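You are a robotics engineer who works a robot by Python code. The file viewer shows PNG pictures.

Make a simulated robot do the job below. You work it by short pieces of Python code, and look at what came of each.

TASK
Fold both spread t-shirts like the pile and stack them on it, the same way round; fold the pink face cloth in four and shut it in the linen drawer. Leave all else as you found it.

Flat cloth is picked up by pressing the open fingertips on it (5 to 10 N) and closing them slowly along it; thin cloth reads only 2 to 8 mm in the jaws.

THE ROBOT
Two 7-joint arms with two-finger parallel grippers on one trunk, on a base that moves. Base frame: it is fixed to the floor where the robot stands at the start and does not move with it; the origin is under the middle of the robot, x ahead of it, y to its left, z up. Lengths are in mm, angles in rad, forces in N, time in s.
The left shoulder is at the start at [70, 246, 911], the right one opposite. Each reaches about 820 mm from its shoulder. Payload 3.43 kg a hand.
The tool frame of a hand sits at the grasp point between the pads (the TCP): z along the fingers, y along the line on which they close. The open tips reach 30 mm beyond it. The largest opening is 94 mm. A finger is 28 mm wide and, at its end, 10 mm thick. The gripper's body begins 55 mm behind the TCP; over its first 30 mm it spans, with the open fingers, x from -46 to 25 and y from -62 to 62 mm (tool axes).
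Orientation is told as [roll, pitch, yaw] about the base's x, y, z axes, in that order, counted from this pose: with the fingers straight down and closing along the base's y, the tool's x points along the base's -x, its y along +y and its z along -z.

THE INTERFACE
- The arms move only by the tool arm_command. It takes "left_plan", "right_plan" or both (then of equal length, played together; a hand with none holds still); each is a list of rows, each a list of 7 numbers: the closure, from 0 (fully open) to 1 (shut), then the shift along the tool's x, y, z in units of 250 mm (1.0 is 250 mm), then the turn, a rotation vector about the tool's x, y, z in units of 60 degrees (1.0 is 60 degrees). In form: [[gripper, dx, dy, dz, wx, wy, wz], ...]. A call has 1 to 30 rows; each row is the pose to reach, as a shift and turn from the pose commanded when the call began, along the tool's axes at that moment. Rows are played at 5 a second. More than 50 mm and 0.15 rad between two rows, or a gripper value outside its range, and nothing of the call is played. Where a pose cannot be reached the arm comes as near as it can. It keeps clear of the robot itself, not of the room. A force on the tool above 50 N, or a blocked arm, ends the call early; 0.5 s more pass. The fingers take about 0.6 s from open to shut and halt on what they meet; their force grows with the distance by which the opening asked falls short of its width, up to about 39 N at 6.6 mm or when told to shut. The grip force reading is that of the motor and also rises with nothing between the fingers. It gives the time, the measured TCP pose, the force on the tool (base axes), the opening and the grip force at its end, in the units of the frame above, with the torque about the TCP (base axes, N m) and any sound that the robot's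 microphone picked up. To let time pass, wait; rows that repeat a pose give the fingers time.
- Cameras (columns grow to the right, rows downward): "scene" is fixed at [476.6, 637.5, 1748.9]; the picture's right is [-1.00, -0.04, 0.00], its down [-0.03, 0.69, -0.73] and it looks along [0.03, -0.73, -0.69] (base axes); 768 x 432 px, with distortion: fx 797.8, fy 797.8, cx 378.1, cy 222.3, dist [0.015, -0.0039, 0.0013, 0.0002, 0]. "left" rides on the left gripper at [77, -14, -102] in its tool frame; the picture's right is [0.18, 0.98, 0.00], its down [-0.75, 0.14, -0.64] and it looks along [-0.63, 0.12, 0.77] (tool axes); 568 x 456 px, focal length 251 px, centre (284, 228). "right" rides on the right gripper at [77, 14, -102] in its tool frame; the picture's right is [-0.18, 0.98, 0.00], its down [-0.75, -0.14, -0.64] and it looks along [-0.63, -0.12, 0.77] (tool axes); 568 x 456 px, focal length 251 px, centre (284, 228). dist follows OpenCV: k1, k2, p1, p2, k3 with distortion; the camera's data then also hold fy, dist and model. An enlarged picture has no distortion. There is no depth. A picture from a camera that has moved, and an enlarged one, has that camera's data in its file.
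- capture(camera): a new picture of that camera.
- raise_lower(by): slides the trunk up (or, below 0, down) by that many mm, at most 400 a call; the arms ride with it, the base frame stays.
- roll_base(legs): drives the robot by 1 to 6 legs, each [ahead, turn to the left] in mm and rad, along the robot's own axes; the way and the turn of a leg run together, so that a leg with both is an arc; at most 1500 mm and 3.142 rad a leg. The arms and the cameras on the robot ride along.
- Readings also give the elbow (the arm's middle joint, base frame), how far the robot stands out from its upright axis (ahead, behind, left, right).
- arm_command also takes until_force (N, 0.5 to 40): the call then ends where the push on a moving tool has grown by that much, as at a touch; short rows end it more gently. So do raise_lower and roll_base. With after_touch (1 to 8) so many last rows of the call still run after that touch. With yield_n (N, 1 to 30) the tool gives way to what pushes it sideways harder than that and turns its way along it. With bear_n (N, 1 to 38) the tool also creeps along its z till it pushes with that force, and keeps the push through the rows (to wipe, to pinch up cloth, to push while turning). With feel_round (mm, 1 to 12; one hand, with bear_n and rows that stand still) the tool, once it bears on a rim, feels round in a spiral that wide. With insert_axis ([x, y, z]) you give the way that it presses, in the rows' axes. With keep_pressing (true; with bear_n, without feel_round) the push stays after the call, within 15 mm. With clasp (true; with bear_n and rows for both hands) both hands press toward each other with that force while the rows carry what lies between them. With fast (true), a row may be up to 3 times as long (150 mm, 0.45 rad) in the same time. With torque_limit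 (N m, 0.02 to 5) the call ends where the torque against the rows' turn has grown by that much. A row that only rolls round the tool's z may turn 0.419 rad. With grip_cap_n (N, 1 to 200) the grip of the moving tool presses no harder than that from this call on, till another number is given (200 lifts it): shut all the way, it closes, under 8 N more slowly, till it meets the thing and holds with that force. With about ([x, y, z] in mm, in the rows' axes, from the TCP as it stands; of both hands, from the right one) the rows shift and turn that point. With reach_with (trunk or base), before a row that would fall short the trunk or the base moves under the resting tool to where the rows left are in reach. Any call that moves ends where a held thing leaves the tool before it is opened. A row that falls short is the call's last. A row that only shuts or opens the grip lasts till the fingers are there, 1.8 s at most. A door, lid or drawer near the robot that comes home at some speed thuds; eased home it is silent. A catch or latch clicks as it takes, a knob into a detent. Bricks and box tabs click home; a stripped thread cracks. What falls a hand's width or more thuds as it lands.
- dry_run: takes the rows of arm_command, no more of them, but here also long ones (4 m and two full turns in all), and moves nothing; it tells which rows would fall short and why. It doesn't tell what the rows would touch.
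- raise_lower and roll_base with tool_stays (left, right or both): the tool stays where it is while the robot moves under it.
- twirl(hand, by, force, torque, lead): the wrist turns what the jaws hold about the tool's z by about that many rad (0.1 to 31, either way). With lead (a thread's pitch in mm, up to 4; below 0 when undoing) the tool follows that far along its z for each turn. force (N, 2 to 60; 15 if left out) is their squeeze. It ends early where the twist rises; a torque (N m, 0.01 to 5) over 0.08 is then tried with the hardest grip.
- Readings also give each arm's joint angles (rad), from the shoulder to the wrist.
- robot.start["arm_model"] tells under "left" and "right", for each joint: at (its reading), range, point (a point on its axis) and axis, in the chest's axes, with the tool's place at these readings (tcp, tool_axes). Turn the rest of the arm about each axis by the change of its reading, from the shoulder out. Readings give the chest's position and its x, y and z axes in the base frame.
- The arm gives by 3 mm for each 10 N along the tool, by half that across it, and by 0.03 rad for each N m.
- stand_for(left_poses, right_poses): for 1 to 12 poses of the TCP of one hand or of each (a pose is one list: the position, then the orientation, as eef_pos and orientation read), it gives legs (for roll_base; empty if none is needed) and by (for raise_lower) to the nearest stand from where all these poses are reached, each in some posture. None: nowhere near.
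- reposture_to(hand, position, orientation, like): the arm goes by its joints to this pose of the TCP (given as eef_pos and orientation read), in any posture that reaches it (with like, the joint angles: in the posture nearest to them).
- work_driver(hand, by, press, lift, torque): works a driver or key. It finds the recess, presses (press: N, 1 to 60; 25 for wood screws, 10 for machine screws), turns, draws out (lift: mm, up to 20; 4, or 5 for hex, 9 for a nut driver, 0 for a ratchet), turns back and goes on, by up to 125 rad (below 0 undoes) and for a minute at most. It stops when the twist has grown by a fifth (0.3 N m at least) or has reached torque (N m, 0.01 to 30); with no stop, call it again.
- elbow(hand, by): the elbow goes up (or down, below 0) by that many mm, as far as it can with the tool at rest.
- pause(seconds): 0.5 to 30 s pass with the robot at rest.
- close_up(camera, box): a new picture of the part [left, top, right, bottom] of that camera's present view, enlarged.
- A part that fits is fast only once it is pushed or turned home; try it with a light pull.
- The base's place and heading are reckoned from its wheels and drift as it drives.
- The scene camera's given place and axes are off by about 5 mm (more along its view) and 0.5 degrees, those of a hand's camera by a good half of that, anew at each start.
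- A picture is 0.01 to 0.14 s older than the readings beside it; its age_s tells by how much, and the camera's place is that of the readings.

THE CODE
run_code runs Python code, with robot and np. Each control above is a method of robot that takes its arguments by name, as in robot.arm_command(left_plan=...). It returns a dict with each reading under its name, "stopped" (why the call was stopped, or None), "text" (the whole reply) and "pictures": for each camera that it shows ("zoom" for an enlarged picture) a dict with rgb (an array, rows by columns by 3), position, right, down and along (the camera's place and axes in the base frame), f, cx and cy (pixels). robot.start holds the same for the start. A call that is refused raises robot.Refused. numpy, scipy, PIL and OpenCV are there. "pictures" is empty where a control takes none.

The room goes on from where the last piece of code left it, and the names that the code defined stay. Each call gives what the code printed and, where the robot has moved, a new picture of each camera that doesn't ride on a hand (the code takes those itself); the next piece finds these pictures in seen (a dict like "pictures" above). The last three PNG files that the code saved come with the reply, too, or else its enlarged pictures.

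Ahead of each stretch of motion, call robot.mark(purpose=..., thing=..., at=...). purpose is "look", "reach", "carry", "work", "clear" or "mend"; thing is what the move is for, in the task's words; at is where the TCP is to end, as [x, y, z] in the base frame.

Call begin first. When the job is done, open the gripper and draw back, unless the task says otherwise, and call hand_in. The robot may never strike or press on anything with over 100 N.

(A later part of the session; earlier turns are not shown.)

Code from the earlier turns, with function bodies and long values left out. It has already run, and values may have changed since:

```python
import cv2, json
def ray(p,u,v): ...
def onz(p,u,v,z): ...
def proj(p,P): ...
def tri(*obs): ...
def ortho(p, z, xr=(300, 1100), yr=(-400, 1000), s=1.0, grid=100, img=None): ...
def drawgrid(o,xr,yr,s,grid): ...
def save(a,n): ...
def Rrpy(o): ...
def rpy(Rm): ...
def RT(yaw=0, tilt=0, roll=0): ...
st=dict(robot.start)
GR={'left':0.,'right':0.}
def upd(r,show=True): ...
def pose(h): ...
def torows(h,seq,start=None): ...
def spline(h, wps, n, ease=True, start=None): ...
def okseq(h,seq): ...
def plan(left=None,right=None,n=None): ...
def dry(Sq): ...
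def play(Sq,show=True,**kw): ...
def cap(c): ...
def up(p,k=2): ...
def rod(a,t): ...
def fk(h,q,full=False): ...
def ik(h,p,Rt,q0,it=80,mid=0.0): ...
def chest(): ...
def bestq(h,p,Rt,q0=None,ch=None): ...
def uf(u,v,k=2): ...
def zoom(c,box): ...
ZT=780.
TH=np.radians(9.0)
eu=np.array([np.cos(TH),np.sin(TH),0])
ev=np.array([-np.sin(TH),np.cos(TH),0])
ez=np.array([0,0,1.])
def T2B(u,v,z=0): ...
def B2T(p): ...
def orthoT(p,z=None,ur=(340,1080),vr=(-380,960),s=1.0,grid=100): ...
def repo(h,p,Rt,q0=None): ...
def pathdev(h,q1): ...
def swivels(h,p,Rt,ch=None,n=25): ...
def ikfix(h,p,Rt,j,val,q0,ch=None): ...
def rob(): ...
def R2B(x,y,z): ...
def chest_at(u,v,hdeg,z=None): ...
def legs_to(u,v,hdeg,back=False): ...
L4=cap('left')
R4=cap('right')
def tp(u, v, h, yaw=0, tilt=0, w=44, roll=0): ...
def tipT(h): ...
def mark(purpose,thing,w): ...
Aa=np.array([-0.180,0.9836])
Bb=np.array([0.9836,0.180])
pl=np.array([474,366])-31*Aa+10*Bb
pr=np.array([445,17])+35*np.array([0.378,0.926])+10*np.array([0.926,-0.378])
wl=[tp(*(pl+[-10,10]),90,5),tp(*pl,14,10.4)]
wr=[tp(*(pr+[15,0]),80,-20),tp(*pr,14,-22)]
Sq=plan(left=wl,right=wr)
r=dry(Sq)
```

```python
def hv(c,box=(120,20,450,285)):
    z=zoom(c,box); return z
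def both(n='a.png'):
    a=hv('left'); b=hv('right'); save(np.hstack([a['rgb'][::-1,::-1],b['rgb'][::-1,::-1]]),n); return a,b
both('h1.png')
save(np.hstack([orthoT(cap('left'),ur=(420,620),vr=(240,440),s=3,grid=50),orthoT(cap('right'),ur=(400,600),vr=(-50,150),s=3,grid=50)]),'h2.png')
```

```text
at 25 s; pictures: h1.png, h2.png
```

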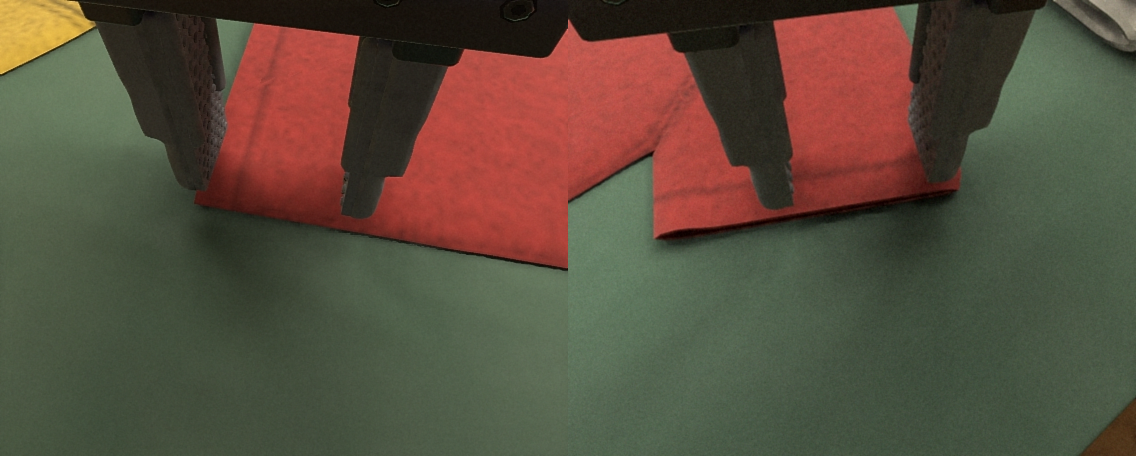

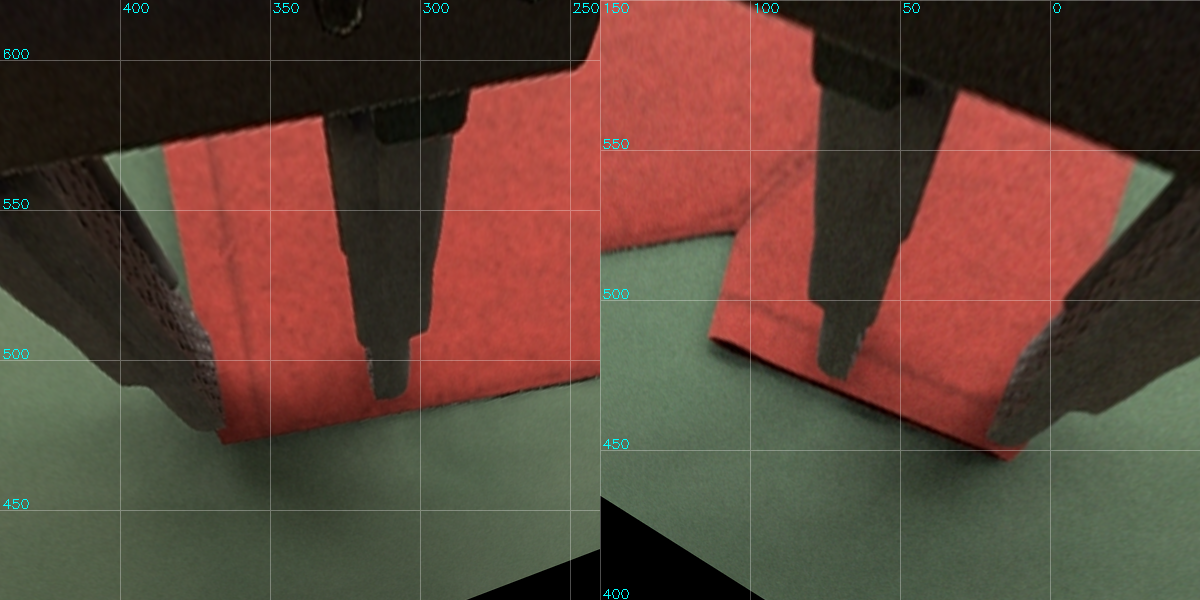

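```python
def press(hands,F=7,n=6,show=True):
    r=robot.arm_command(**{h+'_plan':[[GR[h],0,0,0,0,0,0]]*n for h in hands},bear_n=F)
    upd(r,show); print([tipT(h) for h in hands]); return r
def pinch(sh,F=7,n=8,pre=0,show=True,**kw):
    # sh: {hand: shift along the tool's y in mm while closing}
    P={}
    for h,s in sh.items():
        g0=GR[h]; P[h+'_plan']=[[g0,0,0,0,0,0,0]]*pre+[[g0+(1-g0)*k/n,0,s/250*k/n,0,0,0,0] for k in range(1,n+1)]+[[1,0,s/250,0,0,0,0]]
    r=robot.arm_command(**P,bear_n=F,**kw)
    for h in sh: GR[h]=1.
    upd(r,show); print([tipT(h) for h in sh]); return r
mark('work','red t-shirt',tp(*pl,0,10.4))
press(['left','right'])
both('h1.png')
pinch({'left':-18,'right':8})
both('h2.png')
```

```text
t 27.1 stopped: None
  left [431.1, 409.8, 812.1] [ 0.1 -0.3 19.4] F [1.7, 0.1, 4.3] w 44.0 gf 0.6 el [281.0, 665.0, 1161.0]
  right [454.8, 117.8, 813.1] [ -0.2   0.  -13.1] F [0.4, -0.1, 2.3] w 44.0 gf 0.2 el [500.0, -140.0, 1212.0]
  > left joints allow a turn about the tool's z of: [4.887, -1.222]
  > right joints allow a turn about the tool's z of: [0.524, -5.411]
[array([490. , 337.4,   2.1]), array([467.6,  45.1,   3.1])]
t 29.2 stopped: None
  left [436.1, 393.2, 811.7] [ 0.4 -0.4 19.4] F [-1.8, 3.4, 8.4] w 5.3 gf 4.5 el [294.0, 650.0, 1161.0]
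  right [455.7, 124.9, 812.7] [ -0.2  -0.2 -13. ] F [0.3, -3.7, 6.6] w 4.6 gf 4.3 el [505.0, -131.0, 1213.0]
  > left joints allow a turn about the tool's z of: [4.887, -1.92]
  > right joints allow a turn about the tool's z of: [0.524, -5.411]
[array([492.4, 320.4,   1.7]), array([469.7,  51.9,   2.7])]
at 29 s; pictures: scene, h1.png, h2.png
```

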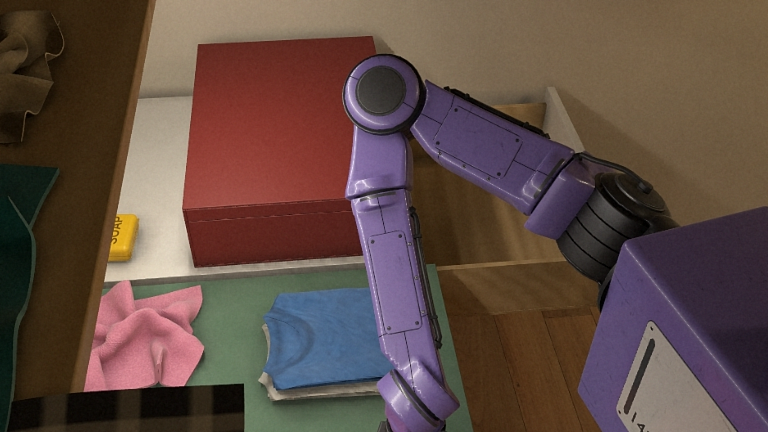

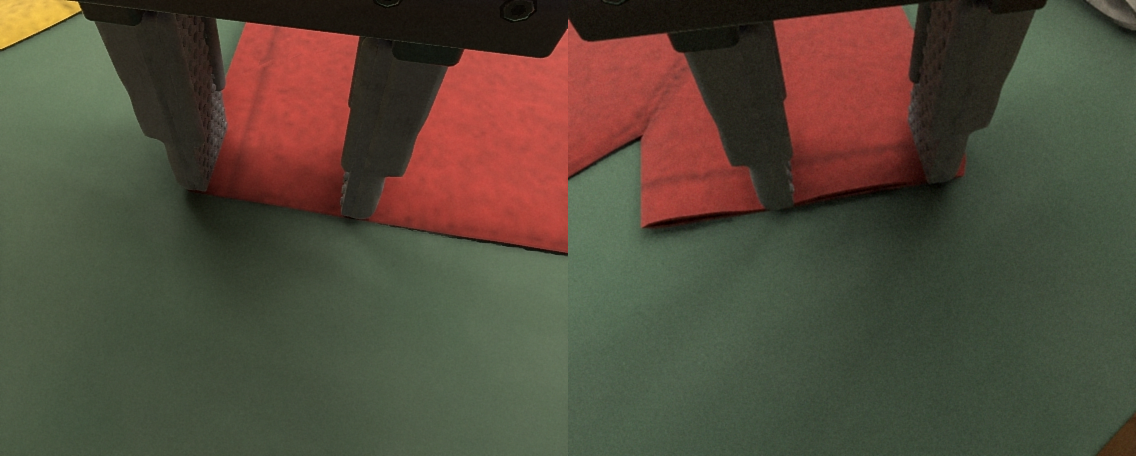

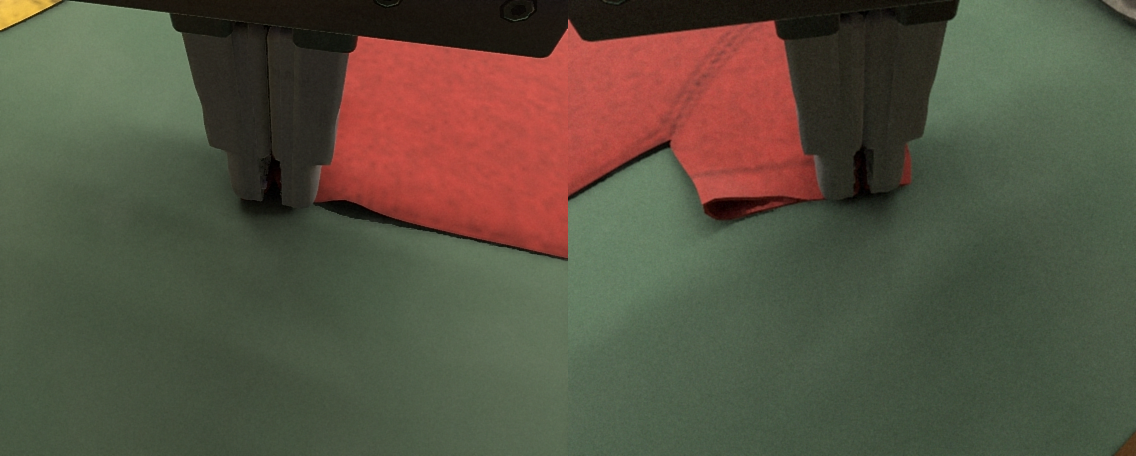

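```python
O=np.array([720.5,-46.5])
def ab(p): d=np.array(p[:2])-O; return np.array([d@Aa,d@Bb])
def uv(a,b): return O+a*Aa+b*Bb
def arc(h,bf,bend,hend,apex,yaw0,yaw1,t0,t1,da=0,n=14,roll=0):
    a0,b0=ab(tipT(h)); h0=tipT(h)[2]-14*abs(np.sin(np.radians(t0))); out=[]
    for k in range(1,n+1):
        s=k/n; s=0.6*s+0.4*(3*s*s-2*s**3); ph=np.pi*s; c=(1-np.cos(ph))/2
        b=b0+(bend-b0)*(0.75*c+0.25*s); hh=h0+(hend-h0)*c+apex*np.sin(ph)
        p,Rt,g=tp(*uv(a0+da*min(1,2*s),b),hh,yaw0+(yaw1-yaw0)*s,t0+(t1-t0)*s,w=0)
        out.append((p,Rt,1.))
    return out
print(ab(tipT('left')),ab(tipT('right')))
Sq={'left':arc('left',-86,-24,9,48,10.4,10.4,0,-50,da=5),'right':arc('right',-86,50,12,105,-22,10,0,-15,da=-2)}
r=dry(Sq); print([okseq(h,s) for h,s in Sq.items()])
if 'every row' in r['text']:
    mark('work','red t-shirt',Sq['right'][-1]); play(Sq)
    save(up(cap('left')),'h1.png'); save(up(cap('right')),'h2.png')
```

```text
[ 401.94084 -158.31716] [ 141.93024 -228.97488]
dry 14 : left hand would fall short: row 11, 12, 13, 14 (row 11: the arm is stretched; short by 7.0 mm and 0.035 rad; no clear posture reaches the last pose from here; it does with the base 100.0 mm ahead and 0.0 to the left and the trunk moved by -150.0; with reach_with the robot looks for a place from which the rows are in reach)
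[True, True]
at 29 s; pictures: scene
```

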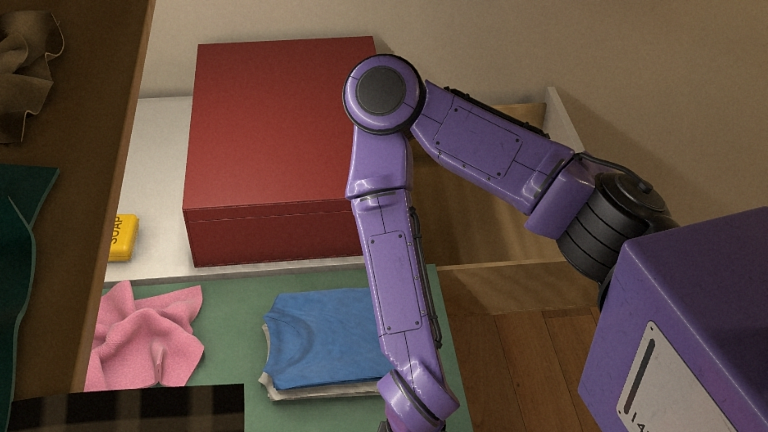

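```python
full=Sq
half={h:s[:7] for h,s in full.items()}
mark('work','red t-shirt',full['right'][-1]); play(half)
both('h1.png')
upd(robot.roll_base(legs=[[115,0]],tool_stays='both'))
print(B2T(rob()[0]),np.degrees(rob()[1]-TH),tipT('left'),tipT('right'))
Sq={h:s[7:] for h,s in full.items()}
r=dry(Sq)
if 'every row' in r['text']:
    play(Sq)
    both('h2.png')
    save(np.hstack([up(cap('left'),1),up(cap('right'),1)]),'h3.png')
```

```text
t 31.7 stopped: None
  left [510.8, 424.1, 863.6] [-0.8 25.2 18.9] F [1.4, -0.6, -0.9] w 3.1 gf 39.1 el [318.0, 618.0, 1151.0]
  right [592.7, 170.4, 921.9] [0.2 7.6 3.1] F [0.0, 0.0, 0.3] w 3.2 gf 39.0 el [502.0, -112.0, 1249.0]
  > left joints allow a turn about the tool's z of: [5.236, -2.269]
  > right joints allow a turn about the tool's z of: [2.618, -4.887]
t 35.3 stopped: None
  left [512.6, 424.7, 863.0] [-0.6 25.5 19. ] F [1.1, 0.1, -0.5] w 3.1 gf 39.0 el [399.0, 696.0, 1168.0]
  right [595.2, 169.9, 921.7] [0.2 7.6 3.1] F [0.6, -0.1, 0.3] w 3.2 gf 39.0 el [571.0, -134.0, 1242.0]
[243.28925602 213.46933716   0.        ] 12.600508876432036 [560.1 336.7  55.9] [610.5  75.2 112. ]
dry 7 : every row is in reach
t 37.3 stopped: None
  left [582.3, 449.8, 820.7] [-0.2 49.7 19. ] F [0.2, 0.7, 3.2] w 3.1 gf 39.0 el [446.0, 614.0, 1099.0]
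  right [726.1, 217.8, 824.8] [ 0. 15. 19.] F [-0.2, -0.2, 1.0] w 3.2 gf 38.9 el [644.0, -17.0, 1190.0]
  > left joints allow a turn about the tool's z of: [5.061, -2.094]
  > right joints allow a turn about the tool's z of: [2.967, -4.538]
at 37 s; pictures: scene, h1.png, h2.png, h3.png
```

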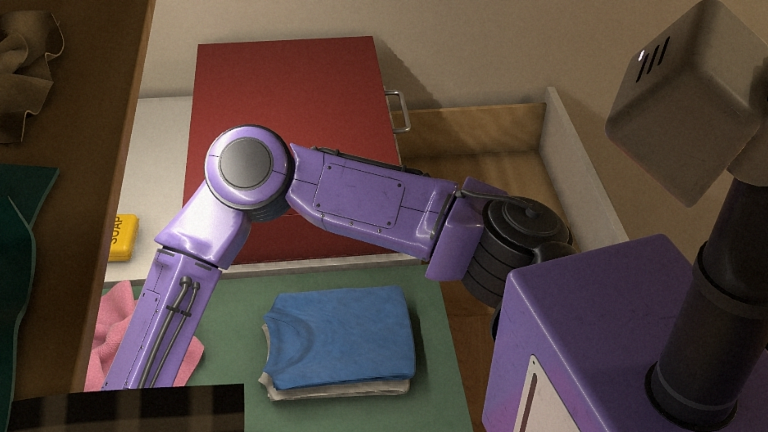

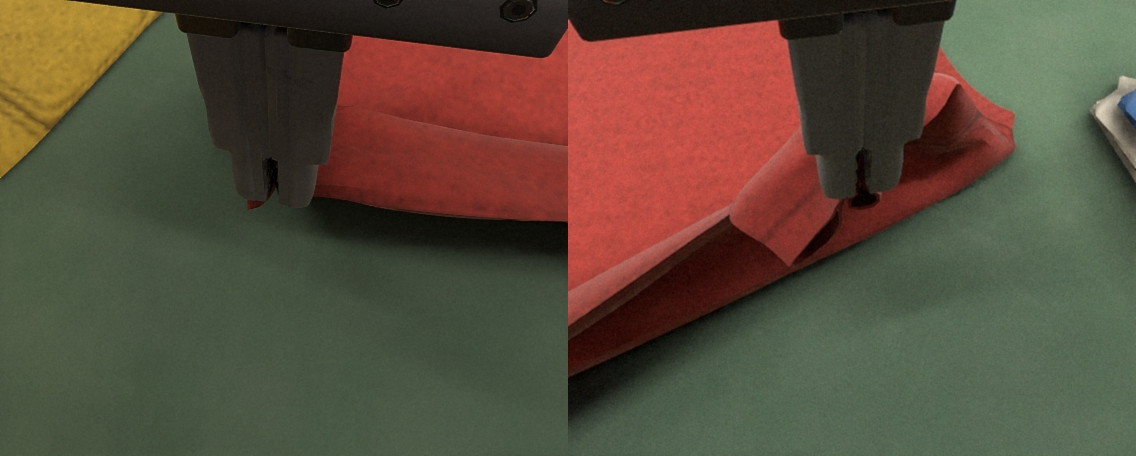

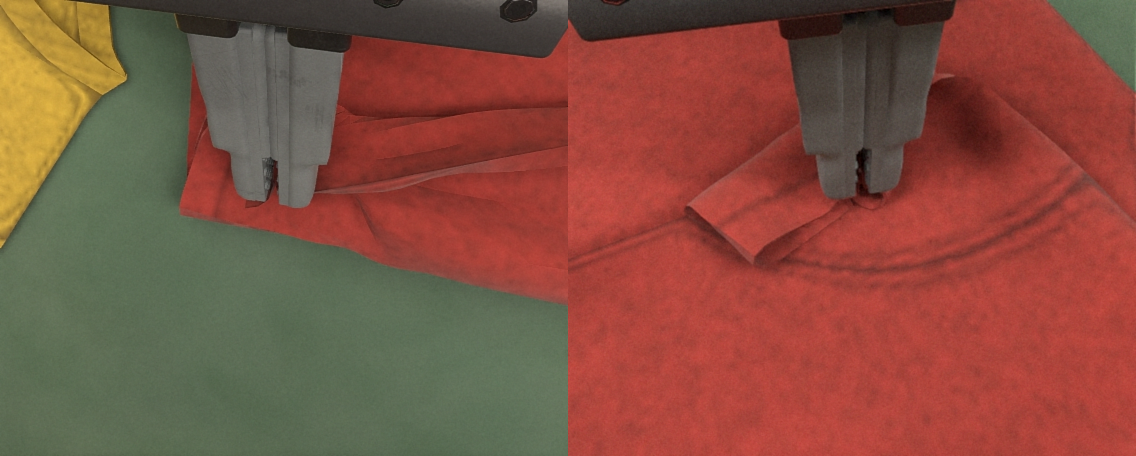

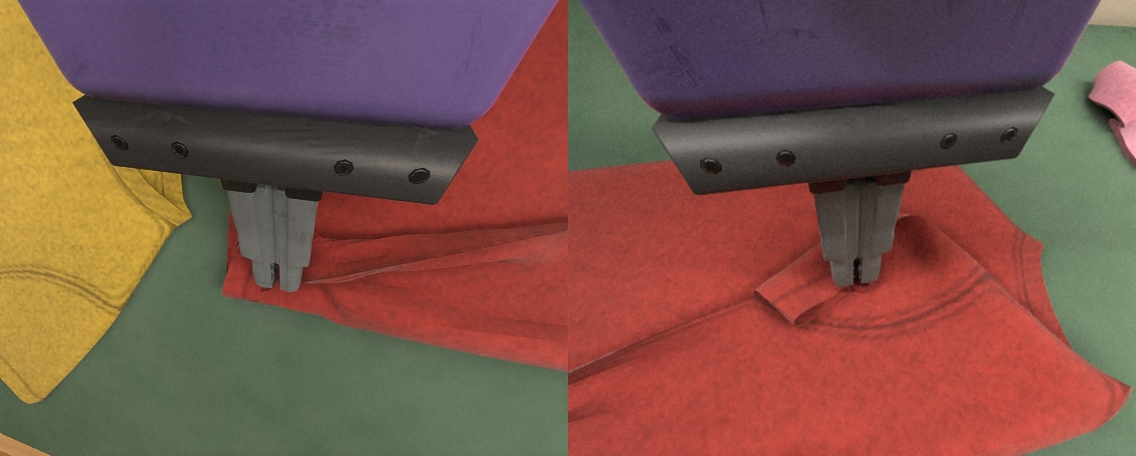

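```python
def orthoS(p,z=None,ar=(-80,520),br=(-200,320),s=1.5,lines=(-87,0,87)):
    # shirt frame: picture's up = +b, left = +a
    z=ZT+4 if z is None else z
    bs=np.arange(br[1],br[0],-1/s); as_=np.arange(ar[1],ar[0],-1/s)
    Bm,Am=np.meshgrid(bs,as_,indexing='ij')
    U=O[0]+Am*Aa[0]+Bm*Bb[0]; V=O[1]+Am*Aa[1]+Bm*Bb[1]
    q=proj(p,U[...,None]*eu+V[...,None]*ev+z*ez).astype(np.float32)
    o=cv2.remap(p['rgb'],q[...,0]-0.5,q[...,1]-0.5,cv2.INTER_CUBIC)
    o=drawgrid(o,br,ar,s,50)
    for b in lines:
        r=int(round((br[1]-b)*s))
        for x in range(0,o.shape[1],12): cv2.line(o,(x,r),(x+5,r),(0,0,255),1)
    return o
save(orthoS(cap('left')),'h1.png'); save(orthoS(cap('right')),'h2.png')
```

```text
at 37 s; pictures: h1.png, h2.png
```

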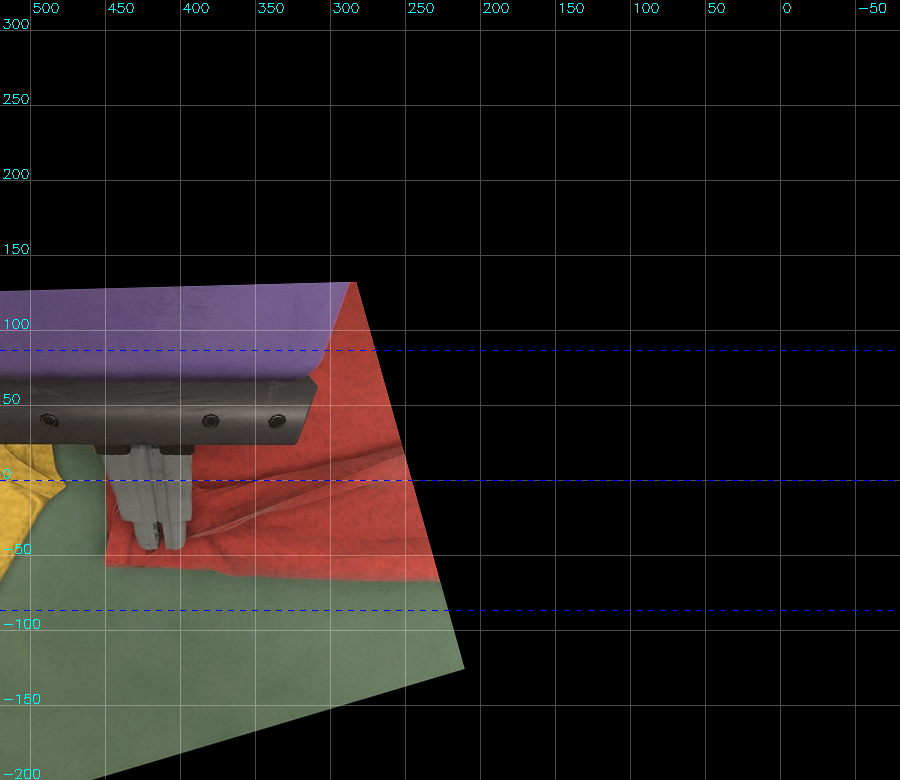

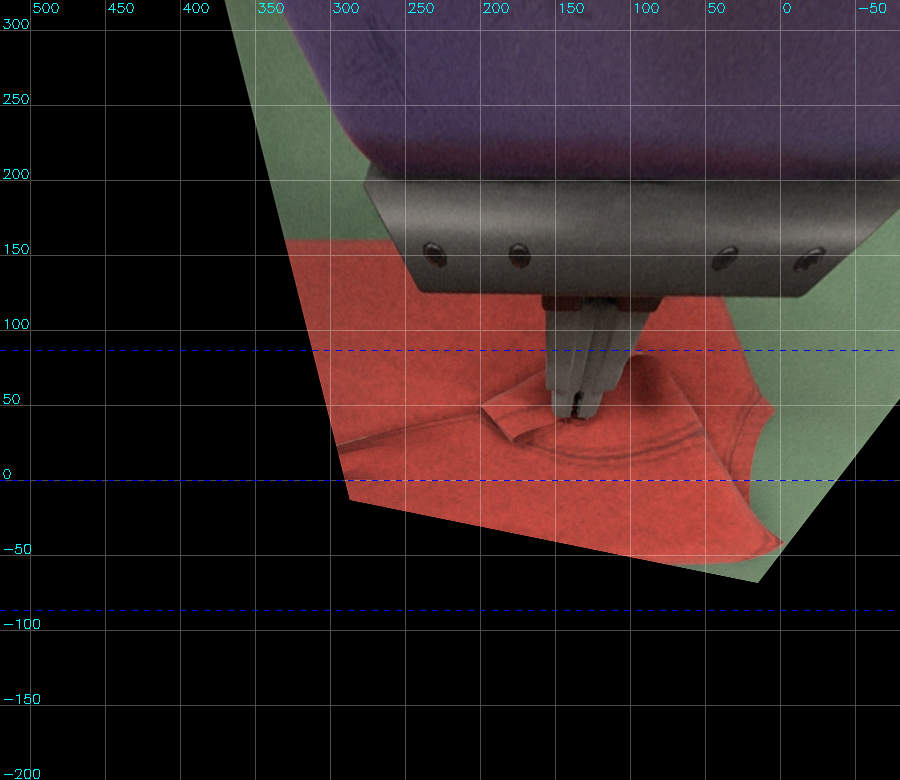

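```python
def ts(a,b,h,yaw=0,tilt=0,w=0,roll=0): return tp(*uv(a,b),h,yaw,tilt,w,roll)
mark('mend','red t-shirt',ts(142,-236,3))
Sq=plan(left=[ts(407,-30,28,10.4,-38),ts(406,-48,45,10.4,-25)],right=[ts(140,25,55,5,-12),ts(141,-40,88,-5,-8)],n=6)
play(Sq,show=False)
upd(robot.roll_base(legs=[[-95,0]]),False)
print(ab(tipT('left')),ab(tipT('right')),B2T(rob()[0]))
Sq=plan(left=[ts(404,-158,25,10.4,-10),ts(402,-165,3.5,10.4,0)],right=[ts(142,-205,50,-17,-3),ts(142,-235,4,-22,0)],n=7)
r=dry(Sq)
if 'every row' in r['text']:
    play(Sq)
    both('h1.png')
    save(np.vstack([orthoS(cap('left'),br=(-280,0)),orthoS(cap('right'),br=(-280,0))]),'h2.png')
```

```text
[ 401.59056 -141.40504] [ 136.45472 -133.50724] [154.01789424 195.10840129   0.        ]
dry 7 : every row is in reach
t 43.4 stopped: None
  left [429.3, 391.2, 814.3] [ 0.1 -0.2 19.4] F [0.8, -0.9, 1.2] w 3.1 gf 38.7 el [317.0, 651.0, 1184.0]
  right [450.7, 123.3, 814.8] [  0.1   0.  -13. ] F [1.7, 0.0, 3.6] w 3.2 gf 38.8 el [522.0, -126.0, 1219.0]
  > left joints allow a turn about the tool's z of: [4.887, -1.047]
  > right joints allow a turn about the tool's z of: [0.524, -6.283]
at 44 s; pictures: scene, h1.png, h2.png
```

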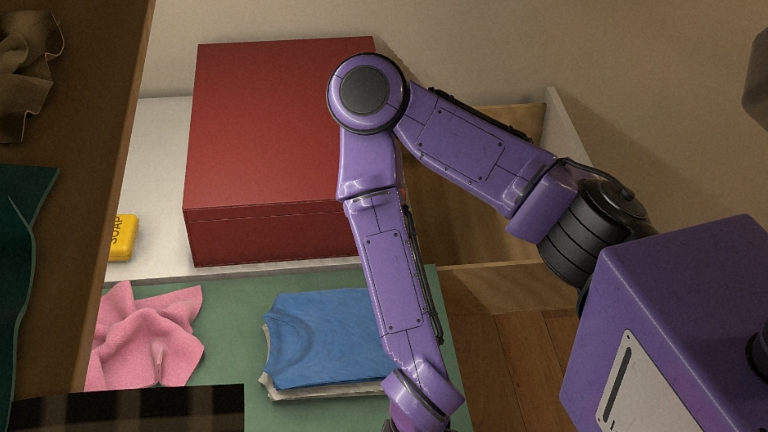

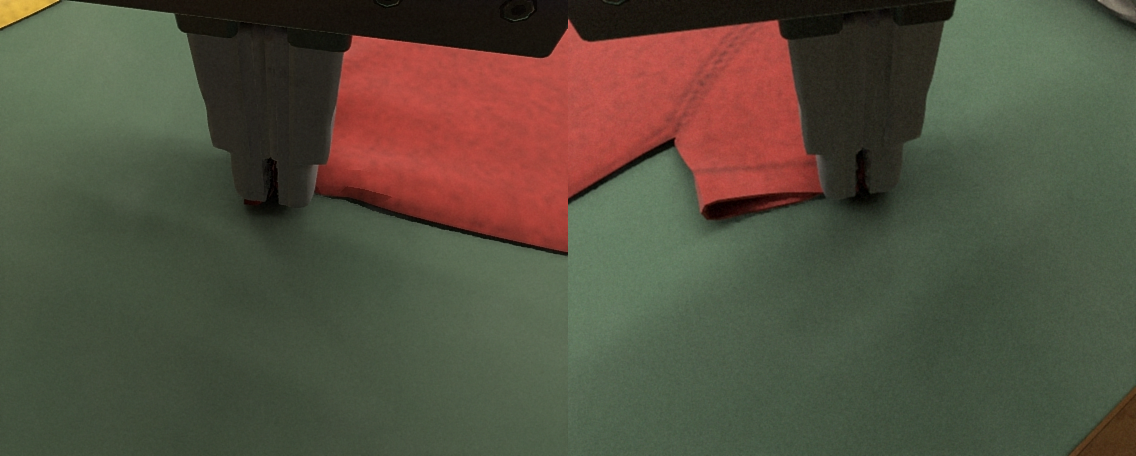

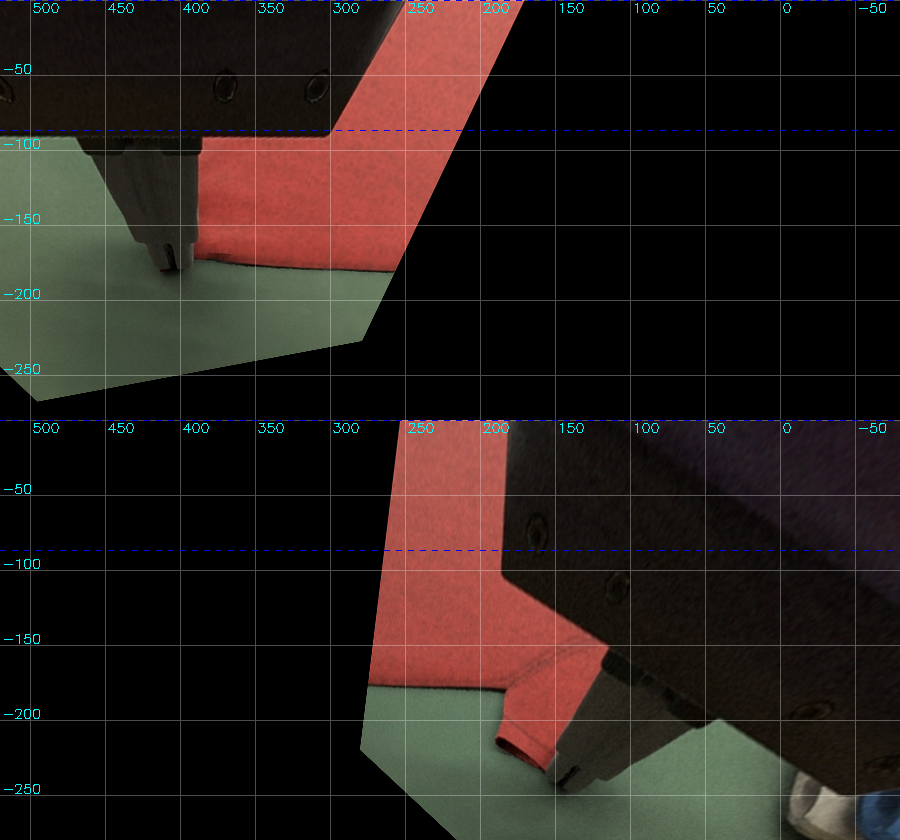

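```python
mark('mend','red t-shirt',ts(425,-160,70))
pL,RL=pose('left'); pR,RR=pose('right')
Sq={'left':[(pL+RL[:,1]*16*k/3-[0,0,0.8],RL,1-0.45*k/3) for k in (1,2,3,3)],'right':[(pR-RR[:,1]*7*k/3,RR,1-0.45*k/3) for k in (1,2,3,3)]}
play(Sq,show=False)
Sq=plan(left=[ts(418,-165,25,5,0,42),ts(425,-160,75,-79.6,0,30)],right=[ts(138,-236,25,-17,0,42),ts(135,-222,75,68,0,30)])
r=dry(Sq)
if 'every row' in r['text']:
    play(Sq)
    save(np.hstack([up(cap('left'),1),up(cap('right'),1)]),'h1.png')
    save(np.vstack([orthoS(cap('left'),br=(-300,50)),orthoS(cap('right'),br=(-300,50))]),'h2.png')
```

```text
dry 12 : right hand would fall short: row 1, 2, 3, 4, 5, 6, 7, 8, 9, 10, 11, 12 (row 1: joint 4 at its end (1 is at the shoulder); short by 21.0 mm and 0.087 rad; the last pose is in reach with the trunk moved by 50.0 mm; with reach_with the robot looks for a place from which the rows are in reach)
at 44 s; pictures: scene
```

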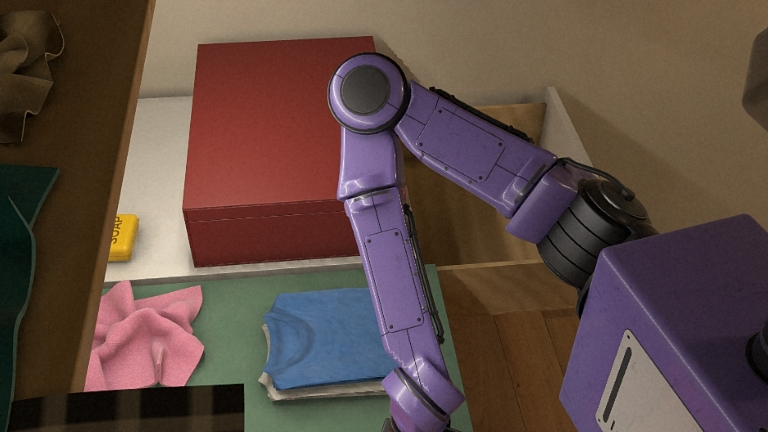

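```python
Sq=plan(left=[ts(418,-165,25,5,0,42),ts(425,-160,70,-79.6,0,30)],right=[ts(138,-216,25,-17,0,42),ts(140,-195,55,68,0,30)])
r=dry(Sq)
if 'every row' in r['text']:
    play(Sq)
    save(np.hstack([up(cap('left'),1),up(cap('right'),1)]),'h1.png')
    save(np.vstack([orthoS(cap('left'),br=(-300,50)),orthoS(cap('right'),br=(-300,50))]),'h2.png')
```

```text
dry 12 : every row is in reach
t 47.5 stopped: None
  left [426.8, 414.9, 879.4] [ -0.4   0.  -70.4] F [0.3, -0.6, -0.8] w 29.9 gf 0.1 el [277.0, 692.0, 1184.0]
  right [488.8, 134.5, 864.5] [ 0.   0.2 77.2] F [0.2, 0.3, 0.0] w 29.8 gf 0.1 el [503.0, -149.0, 1233.0]
  > left joints allow a turn about the tool's z of: [3.491, -3.84]
  > right joints allow a turn about the tool's z of: [2.269, -3.665]
at 48 s; pictures: scene, h1.png, h2.png
```

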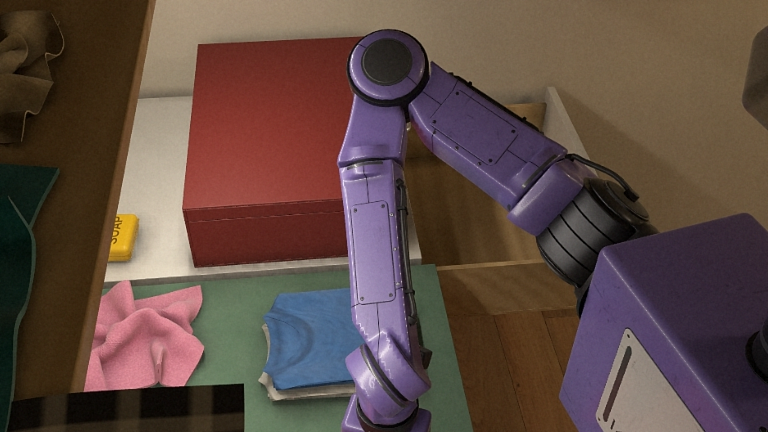

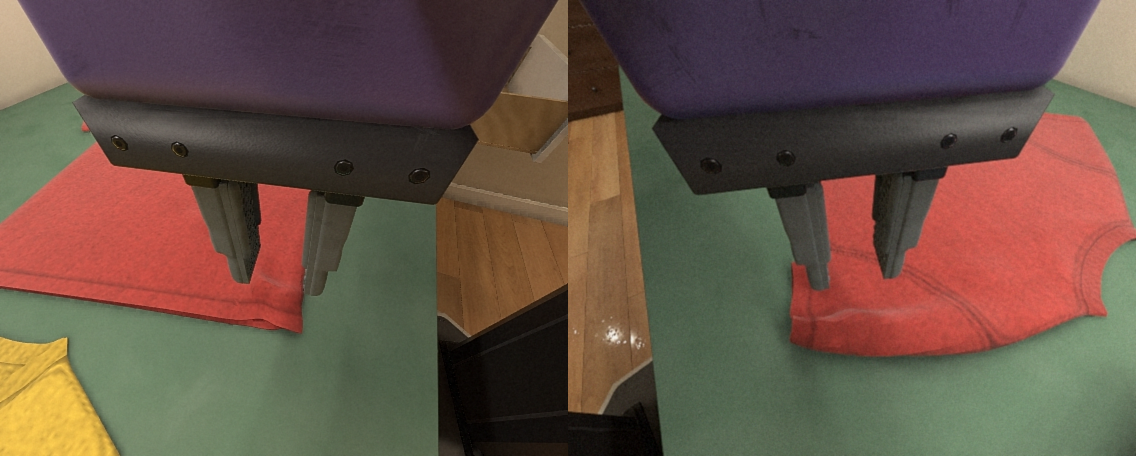

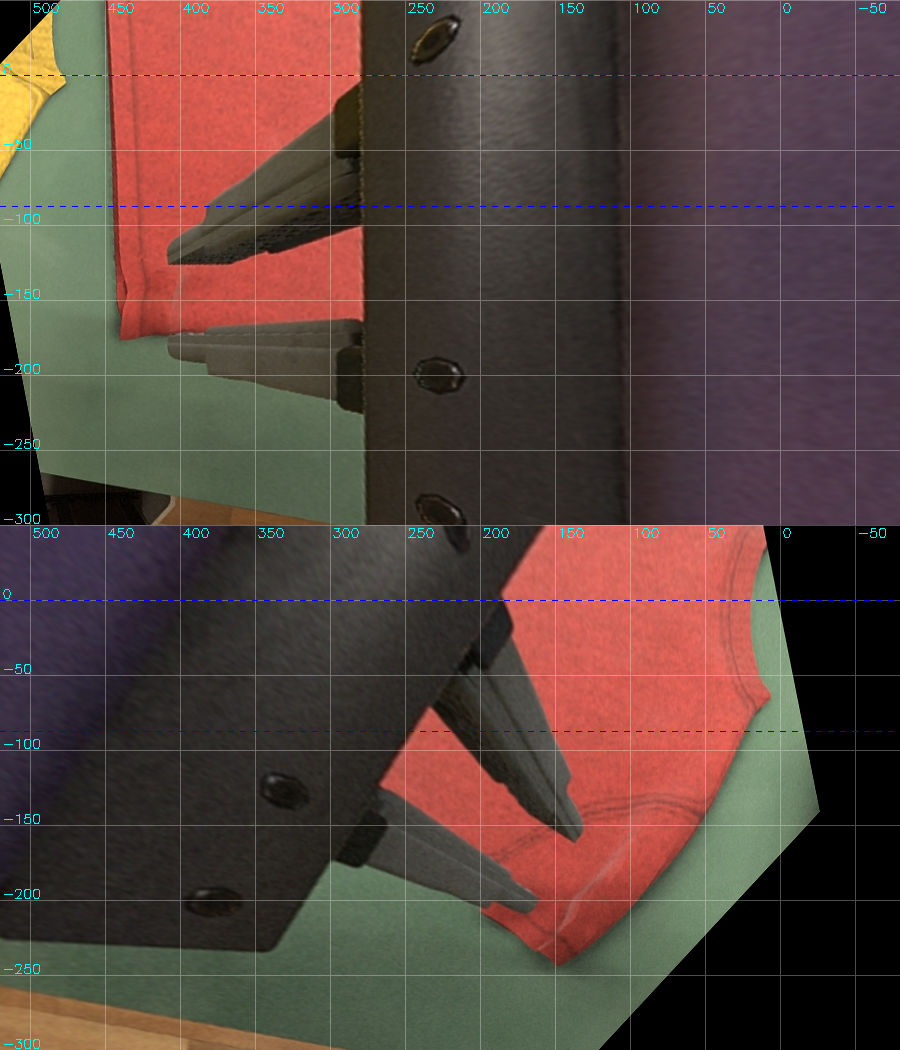

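```python
def zs(c,a,b,rad=70,z=None):
    p=cap(c); z_=ZT+3 if z is None else z
    P=np.array([T2B(*uv(a+i*rad,b+j*rad),z_) for i in(-1,1) for j in(-1,1)]); q=proj(p,P)
    lo=np.clip(q.min(0),0,[567,455]); hi=np.clip(q.max(0),0,[568,456])
    return zoom(c,[lo[0],lo[1],hi[0],hi[1]])
zl=zs('left',430,-150,50); zr=zs('right',140,-205,60)
save(np.hstack([orthoS(zl,ar=(380,480),br=(-210,-90),s=5,z=ZT+2),orthoS(zr,ar=(80,210),br=(-270,-150),s=5,z=ZT+3)]),'h1.png')
save(zr['rgb'][::-1,::-1],'h2.png');save(zl['rgb'][::-1,::-1],'h3.png')
```

```text
at 48 s; pictures: h1.png, h2.png, h3.png
```

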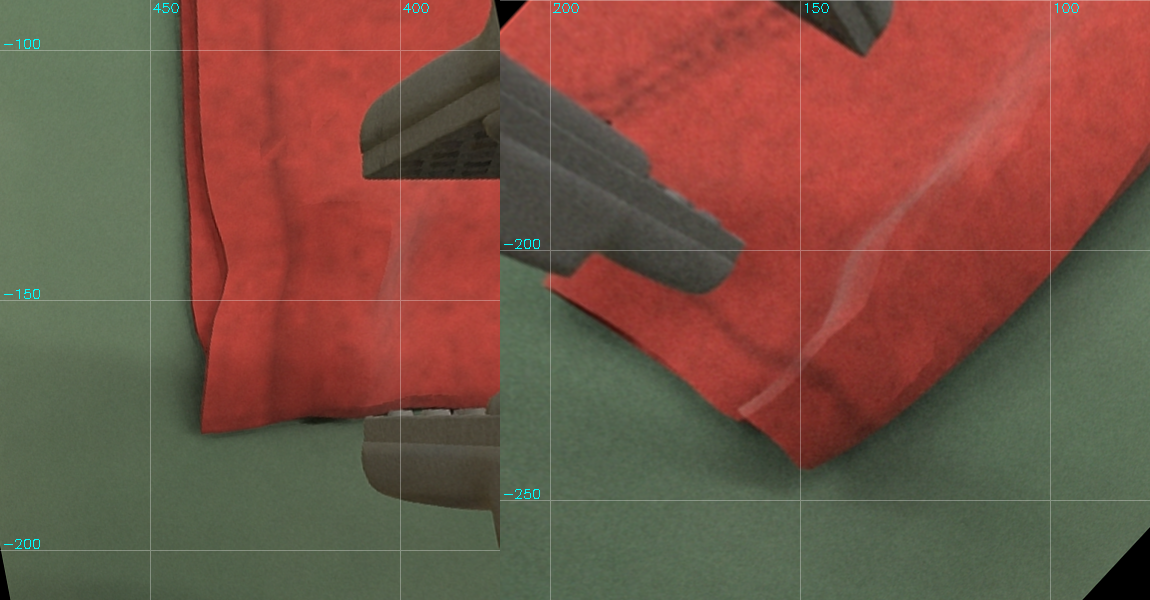

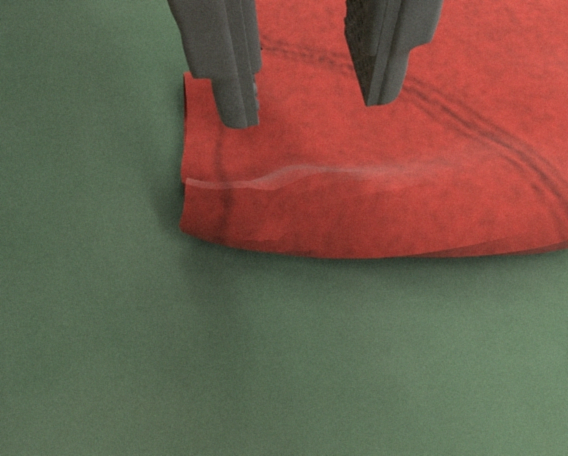

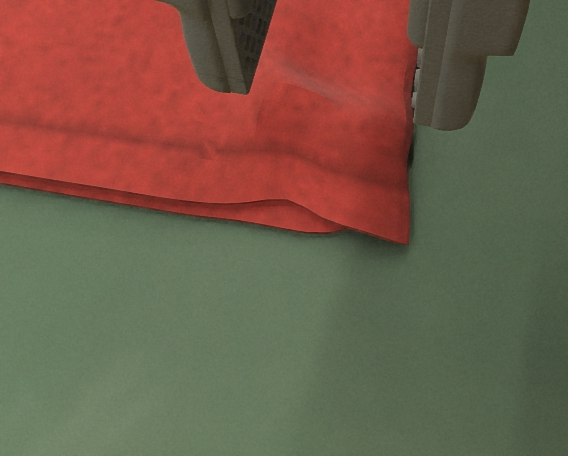

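```python
wl=[ts(424,-156,6,-79.6,0,26)]; wr=[ts(149,-210,25,66,0,26),ts(151,-216,7,65,0,26)]
Sq=plan(left=wl,right=wr,n=4); r=dry(Sq)
assert 'every row' in r['text']
mark('reach','red t-shirt',wl[-1]); play(Sq,show=False)
mark('work','red t-shirt',wl[-1])
pinch({'left':10,'right':-10},pre=5,n=6)
both('h1.png')
def arc2(h,end,hend,apex,yaw0,yaw1,roll1,n=12,tilt0=0,tilt1=0,mix=0.75):
    p0=ab(tipT(h)); h0=tipT(h)[2]-14*abs(np.sin(np.radians(tilt0))); end=np.array(end,float); out=[]
    for k in range(1,n+1):
        s=k/n; s=0.6*s+0.4*(3*s*s-2*s**3); ph=np.pi*s; c=(1-np.cos(ph))/2
        p=p0+(end-p0)*(mix*c+(1-mix)*s); hh=h0+(hend-h0)*c+apex*np.sin(ph)**0.8 if s<1 else hend
        out.append(ts(*p,hh,yaw0+(yaw1-yaw0)*s,tilt0+(tilt1-tilt0)*s,0,roll1*s))
    return out
print(ab(tipT('left')),ab(tipT('right')))
al=ab(tipT('left')); ar_=ab(tipT('right'))
Sq={'left':arc2('left',(al[0]+6,-62),10,26,-79.6,-79.6,-30,n=13),'right':arc2('right',(ar_[0]-6,0),12,62,65,130,25,n=13)}
r=dry(Sq); print([okseq(h,s) for h,s in Sq.items()])
```

```text
dry 4 : every row is in reach
t 52.3 stopped: None
  left [438.5, 417.5, 812.1] [  0.2   0.  -70.9] F [-2.9, -1.4, 6.5] w 2.6 gf 12.2 el [291.0, 682.0, 1145.0]
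  right [470.6, 135.2, 813.9] [ 0.2  0.  73.7] F [-3.6, 1.9, 8.1] w 3.1 gf 9.4 el [525.0, -124.0, 1210.0]
  > left joints allow a turn about the tool's z of: [3.316, -2.793]
  > right joints allow a turn about the tool's z of: [2.094, -3.84]
[array([498.5, 343.8,   2.1]), array([485.8,  60. ,   3.9])]
[ 423.85908 -148.1052 ] [ 146.9994  -211.68092]
dry 13 : every row is in reach
[True, True]
at 52 s; pictures: scene, h1.png
```

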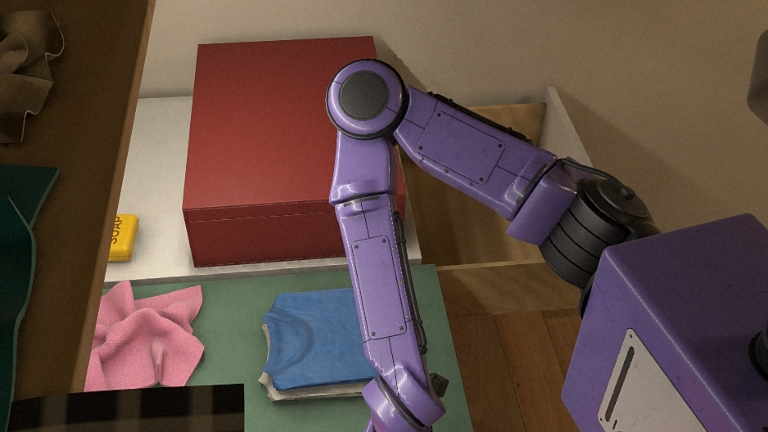

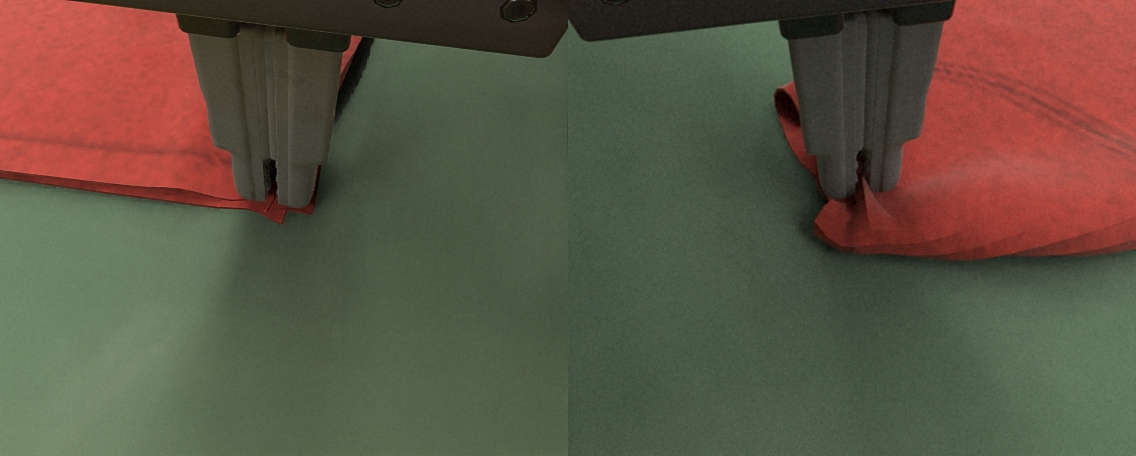

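```python
full=Sq
mark('work','red t-shirt',full['right'][-1])
play({h:s[:7] for h,s in full.items()},show=False)
a,b=hv('left'),hv('right'); top=np.hstack([a['rgb'][::-1,::-1],b['rgb'][::-1,::-1]])
play({h:s[7:] for h,s in full.items()})
a,b=hv('left'),hv('right'); save(np.vstack([top,np.hstack([a['rgb'][::-1,::-1],b['rgb'][::-1,::-1]])]),'h1.png')
save(np.vstack([orthoS(cap('left'),br=(-200,150),lines=(-96,-9,78)),orthoS(cap('right'),br=(-200,150),lines=(-96,-9,78))]),'h2.png')
```

```text
t 56.8 stopped: None
  left [532.8, 457.1, 820.5] [-30.2   0.3 -70.7] F [1.0, 0.0, -1.1] w 2.6 gf 11.3 el [342.0, 616.0, 1117.0]
  right [681.0, 208.7, 823.4] [ 25.   -0.2 139. ] F [-1.6, 0.0, 0.8] w 2.9 gf 9.1 el [565.0, 31.0, 1161.0]
  > left joints allow a turn about the tool's z of: [3.491, -3.84]
  > right joints allow a turn about the tool's z of: [4.538, -2.793]
at 57 s; pictures: scene, h1.png, h2.png
```

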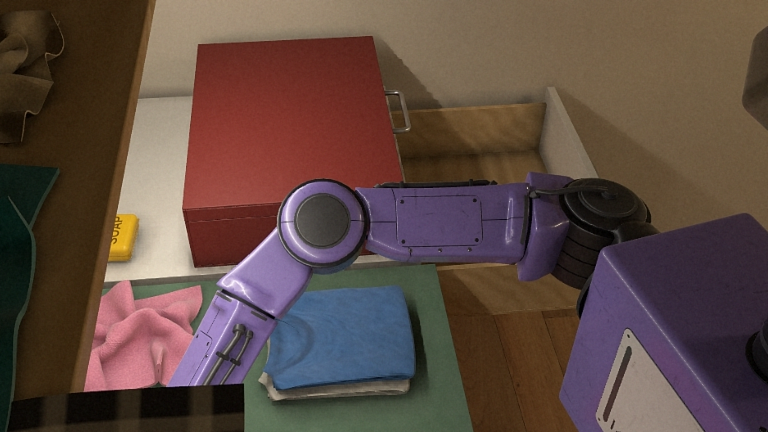

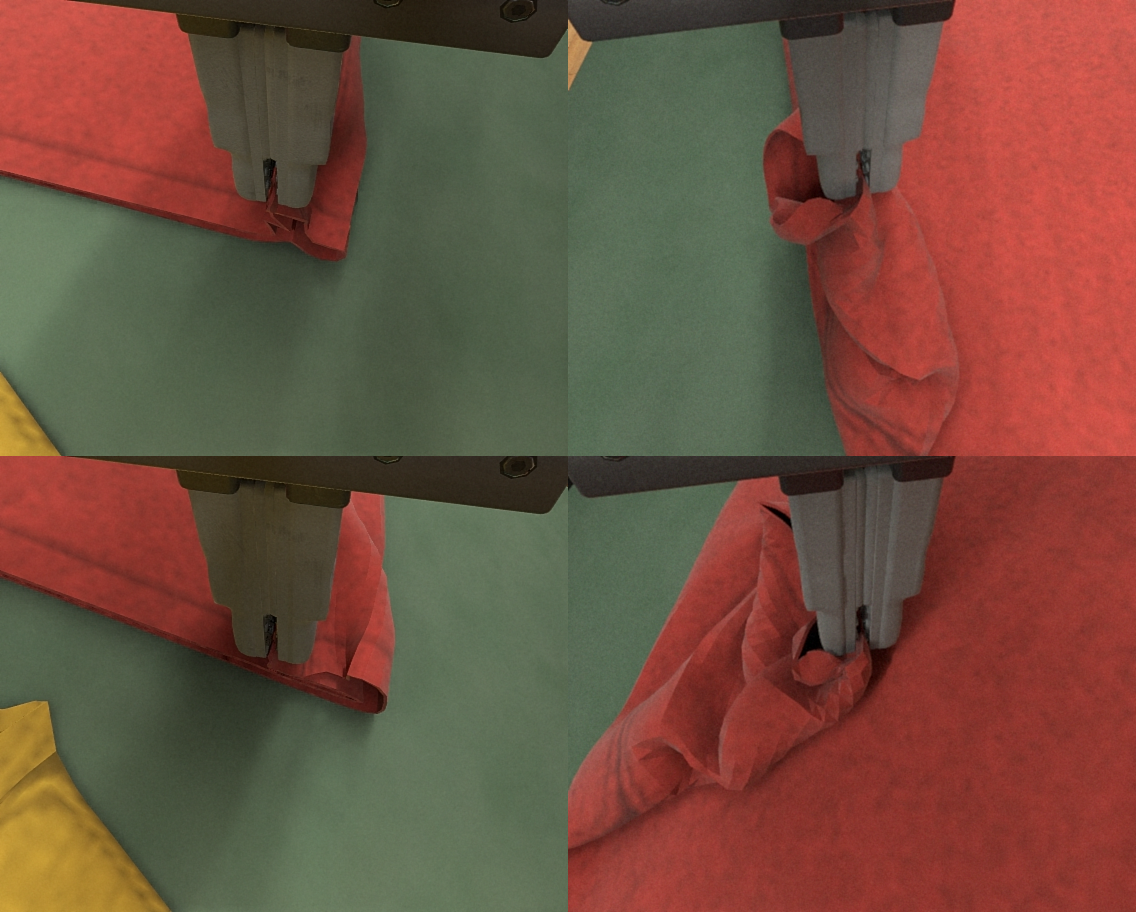

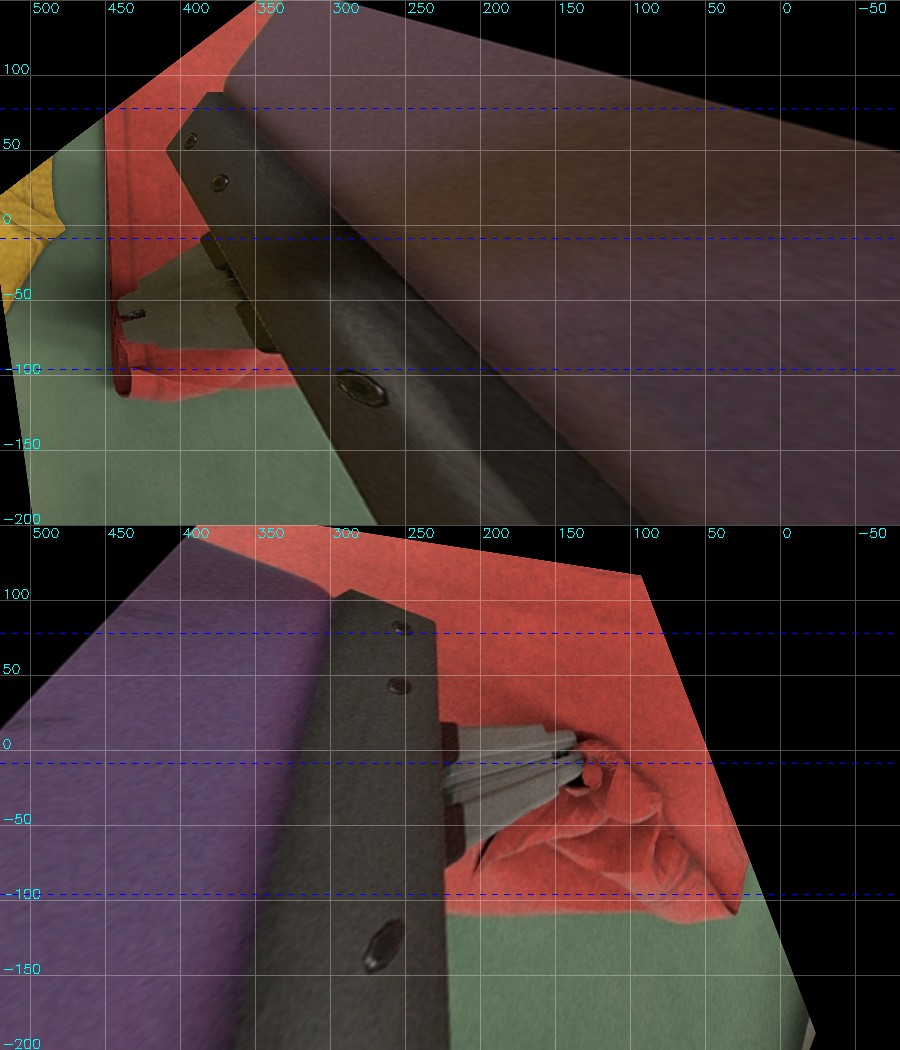

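```python
Sq=plan(left=[ts(434,-50,13,-79.6,0,0,-30),ts(436,-38,9,-79.6,0,0,-26)],right=[ts(140,20,24,128,0,0,22),ts(138,42,14,126,0,0,16)],n=5)
r=dry(Sq)
if 'every row' in r['text']:
    play(Sq)
    both('h1.png')
    save(np.vstack([orthoS(cap('left'),z=ZT+6,br=(-200,150),lines=(-96,-9,78)),orthoS(cap('right'),z=ZT+6,br=(-200,150),lines=(-96,-9,78))]),'h2.png')
```

```text
dry 5 : every row is in reach
t 58.4 stopped: None
  left [550.9, 469.7, 820.7] [-26.1  -0.1 -70.7] F [0.9, -0.5, -0.2] w 2.6 gf 11.5 el [341.0, 617.0, 1116.0]
  right [718.5, 216.7, 825.9] [1.600e+01 1.000e-01 1.352e+02] F [-1.3, -0.2, 0.8] w 2.9 gf 9.3 el [566.0, 20.0, 1158.0]
  > left joints allow a turn about the tool's z of: [3.316, -4.014]
  > right joints allow a turn about the tool's z of: [4.712, -2.269]
at 58 s; pictures: scene, h1.png, h2.png
```

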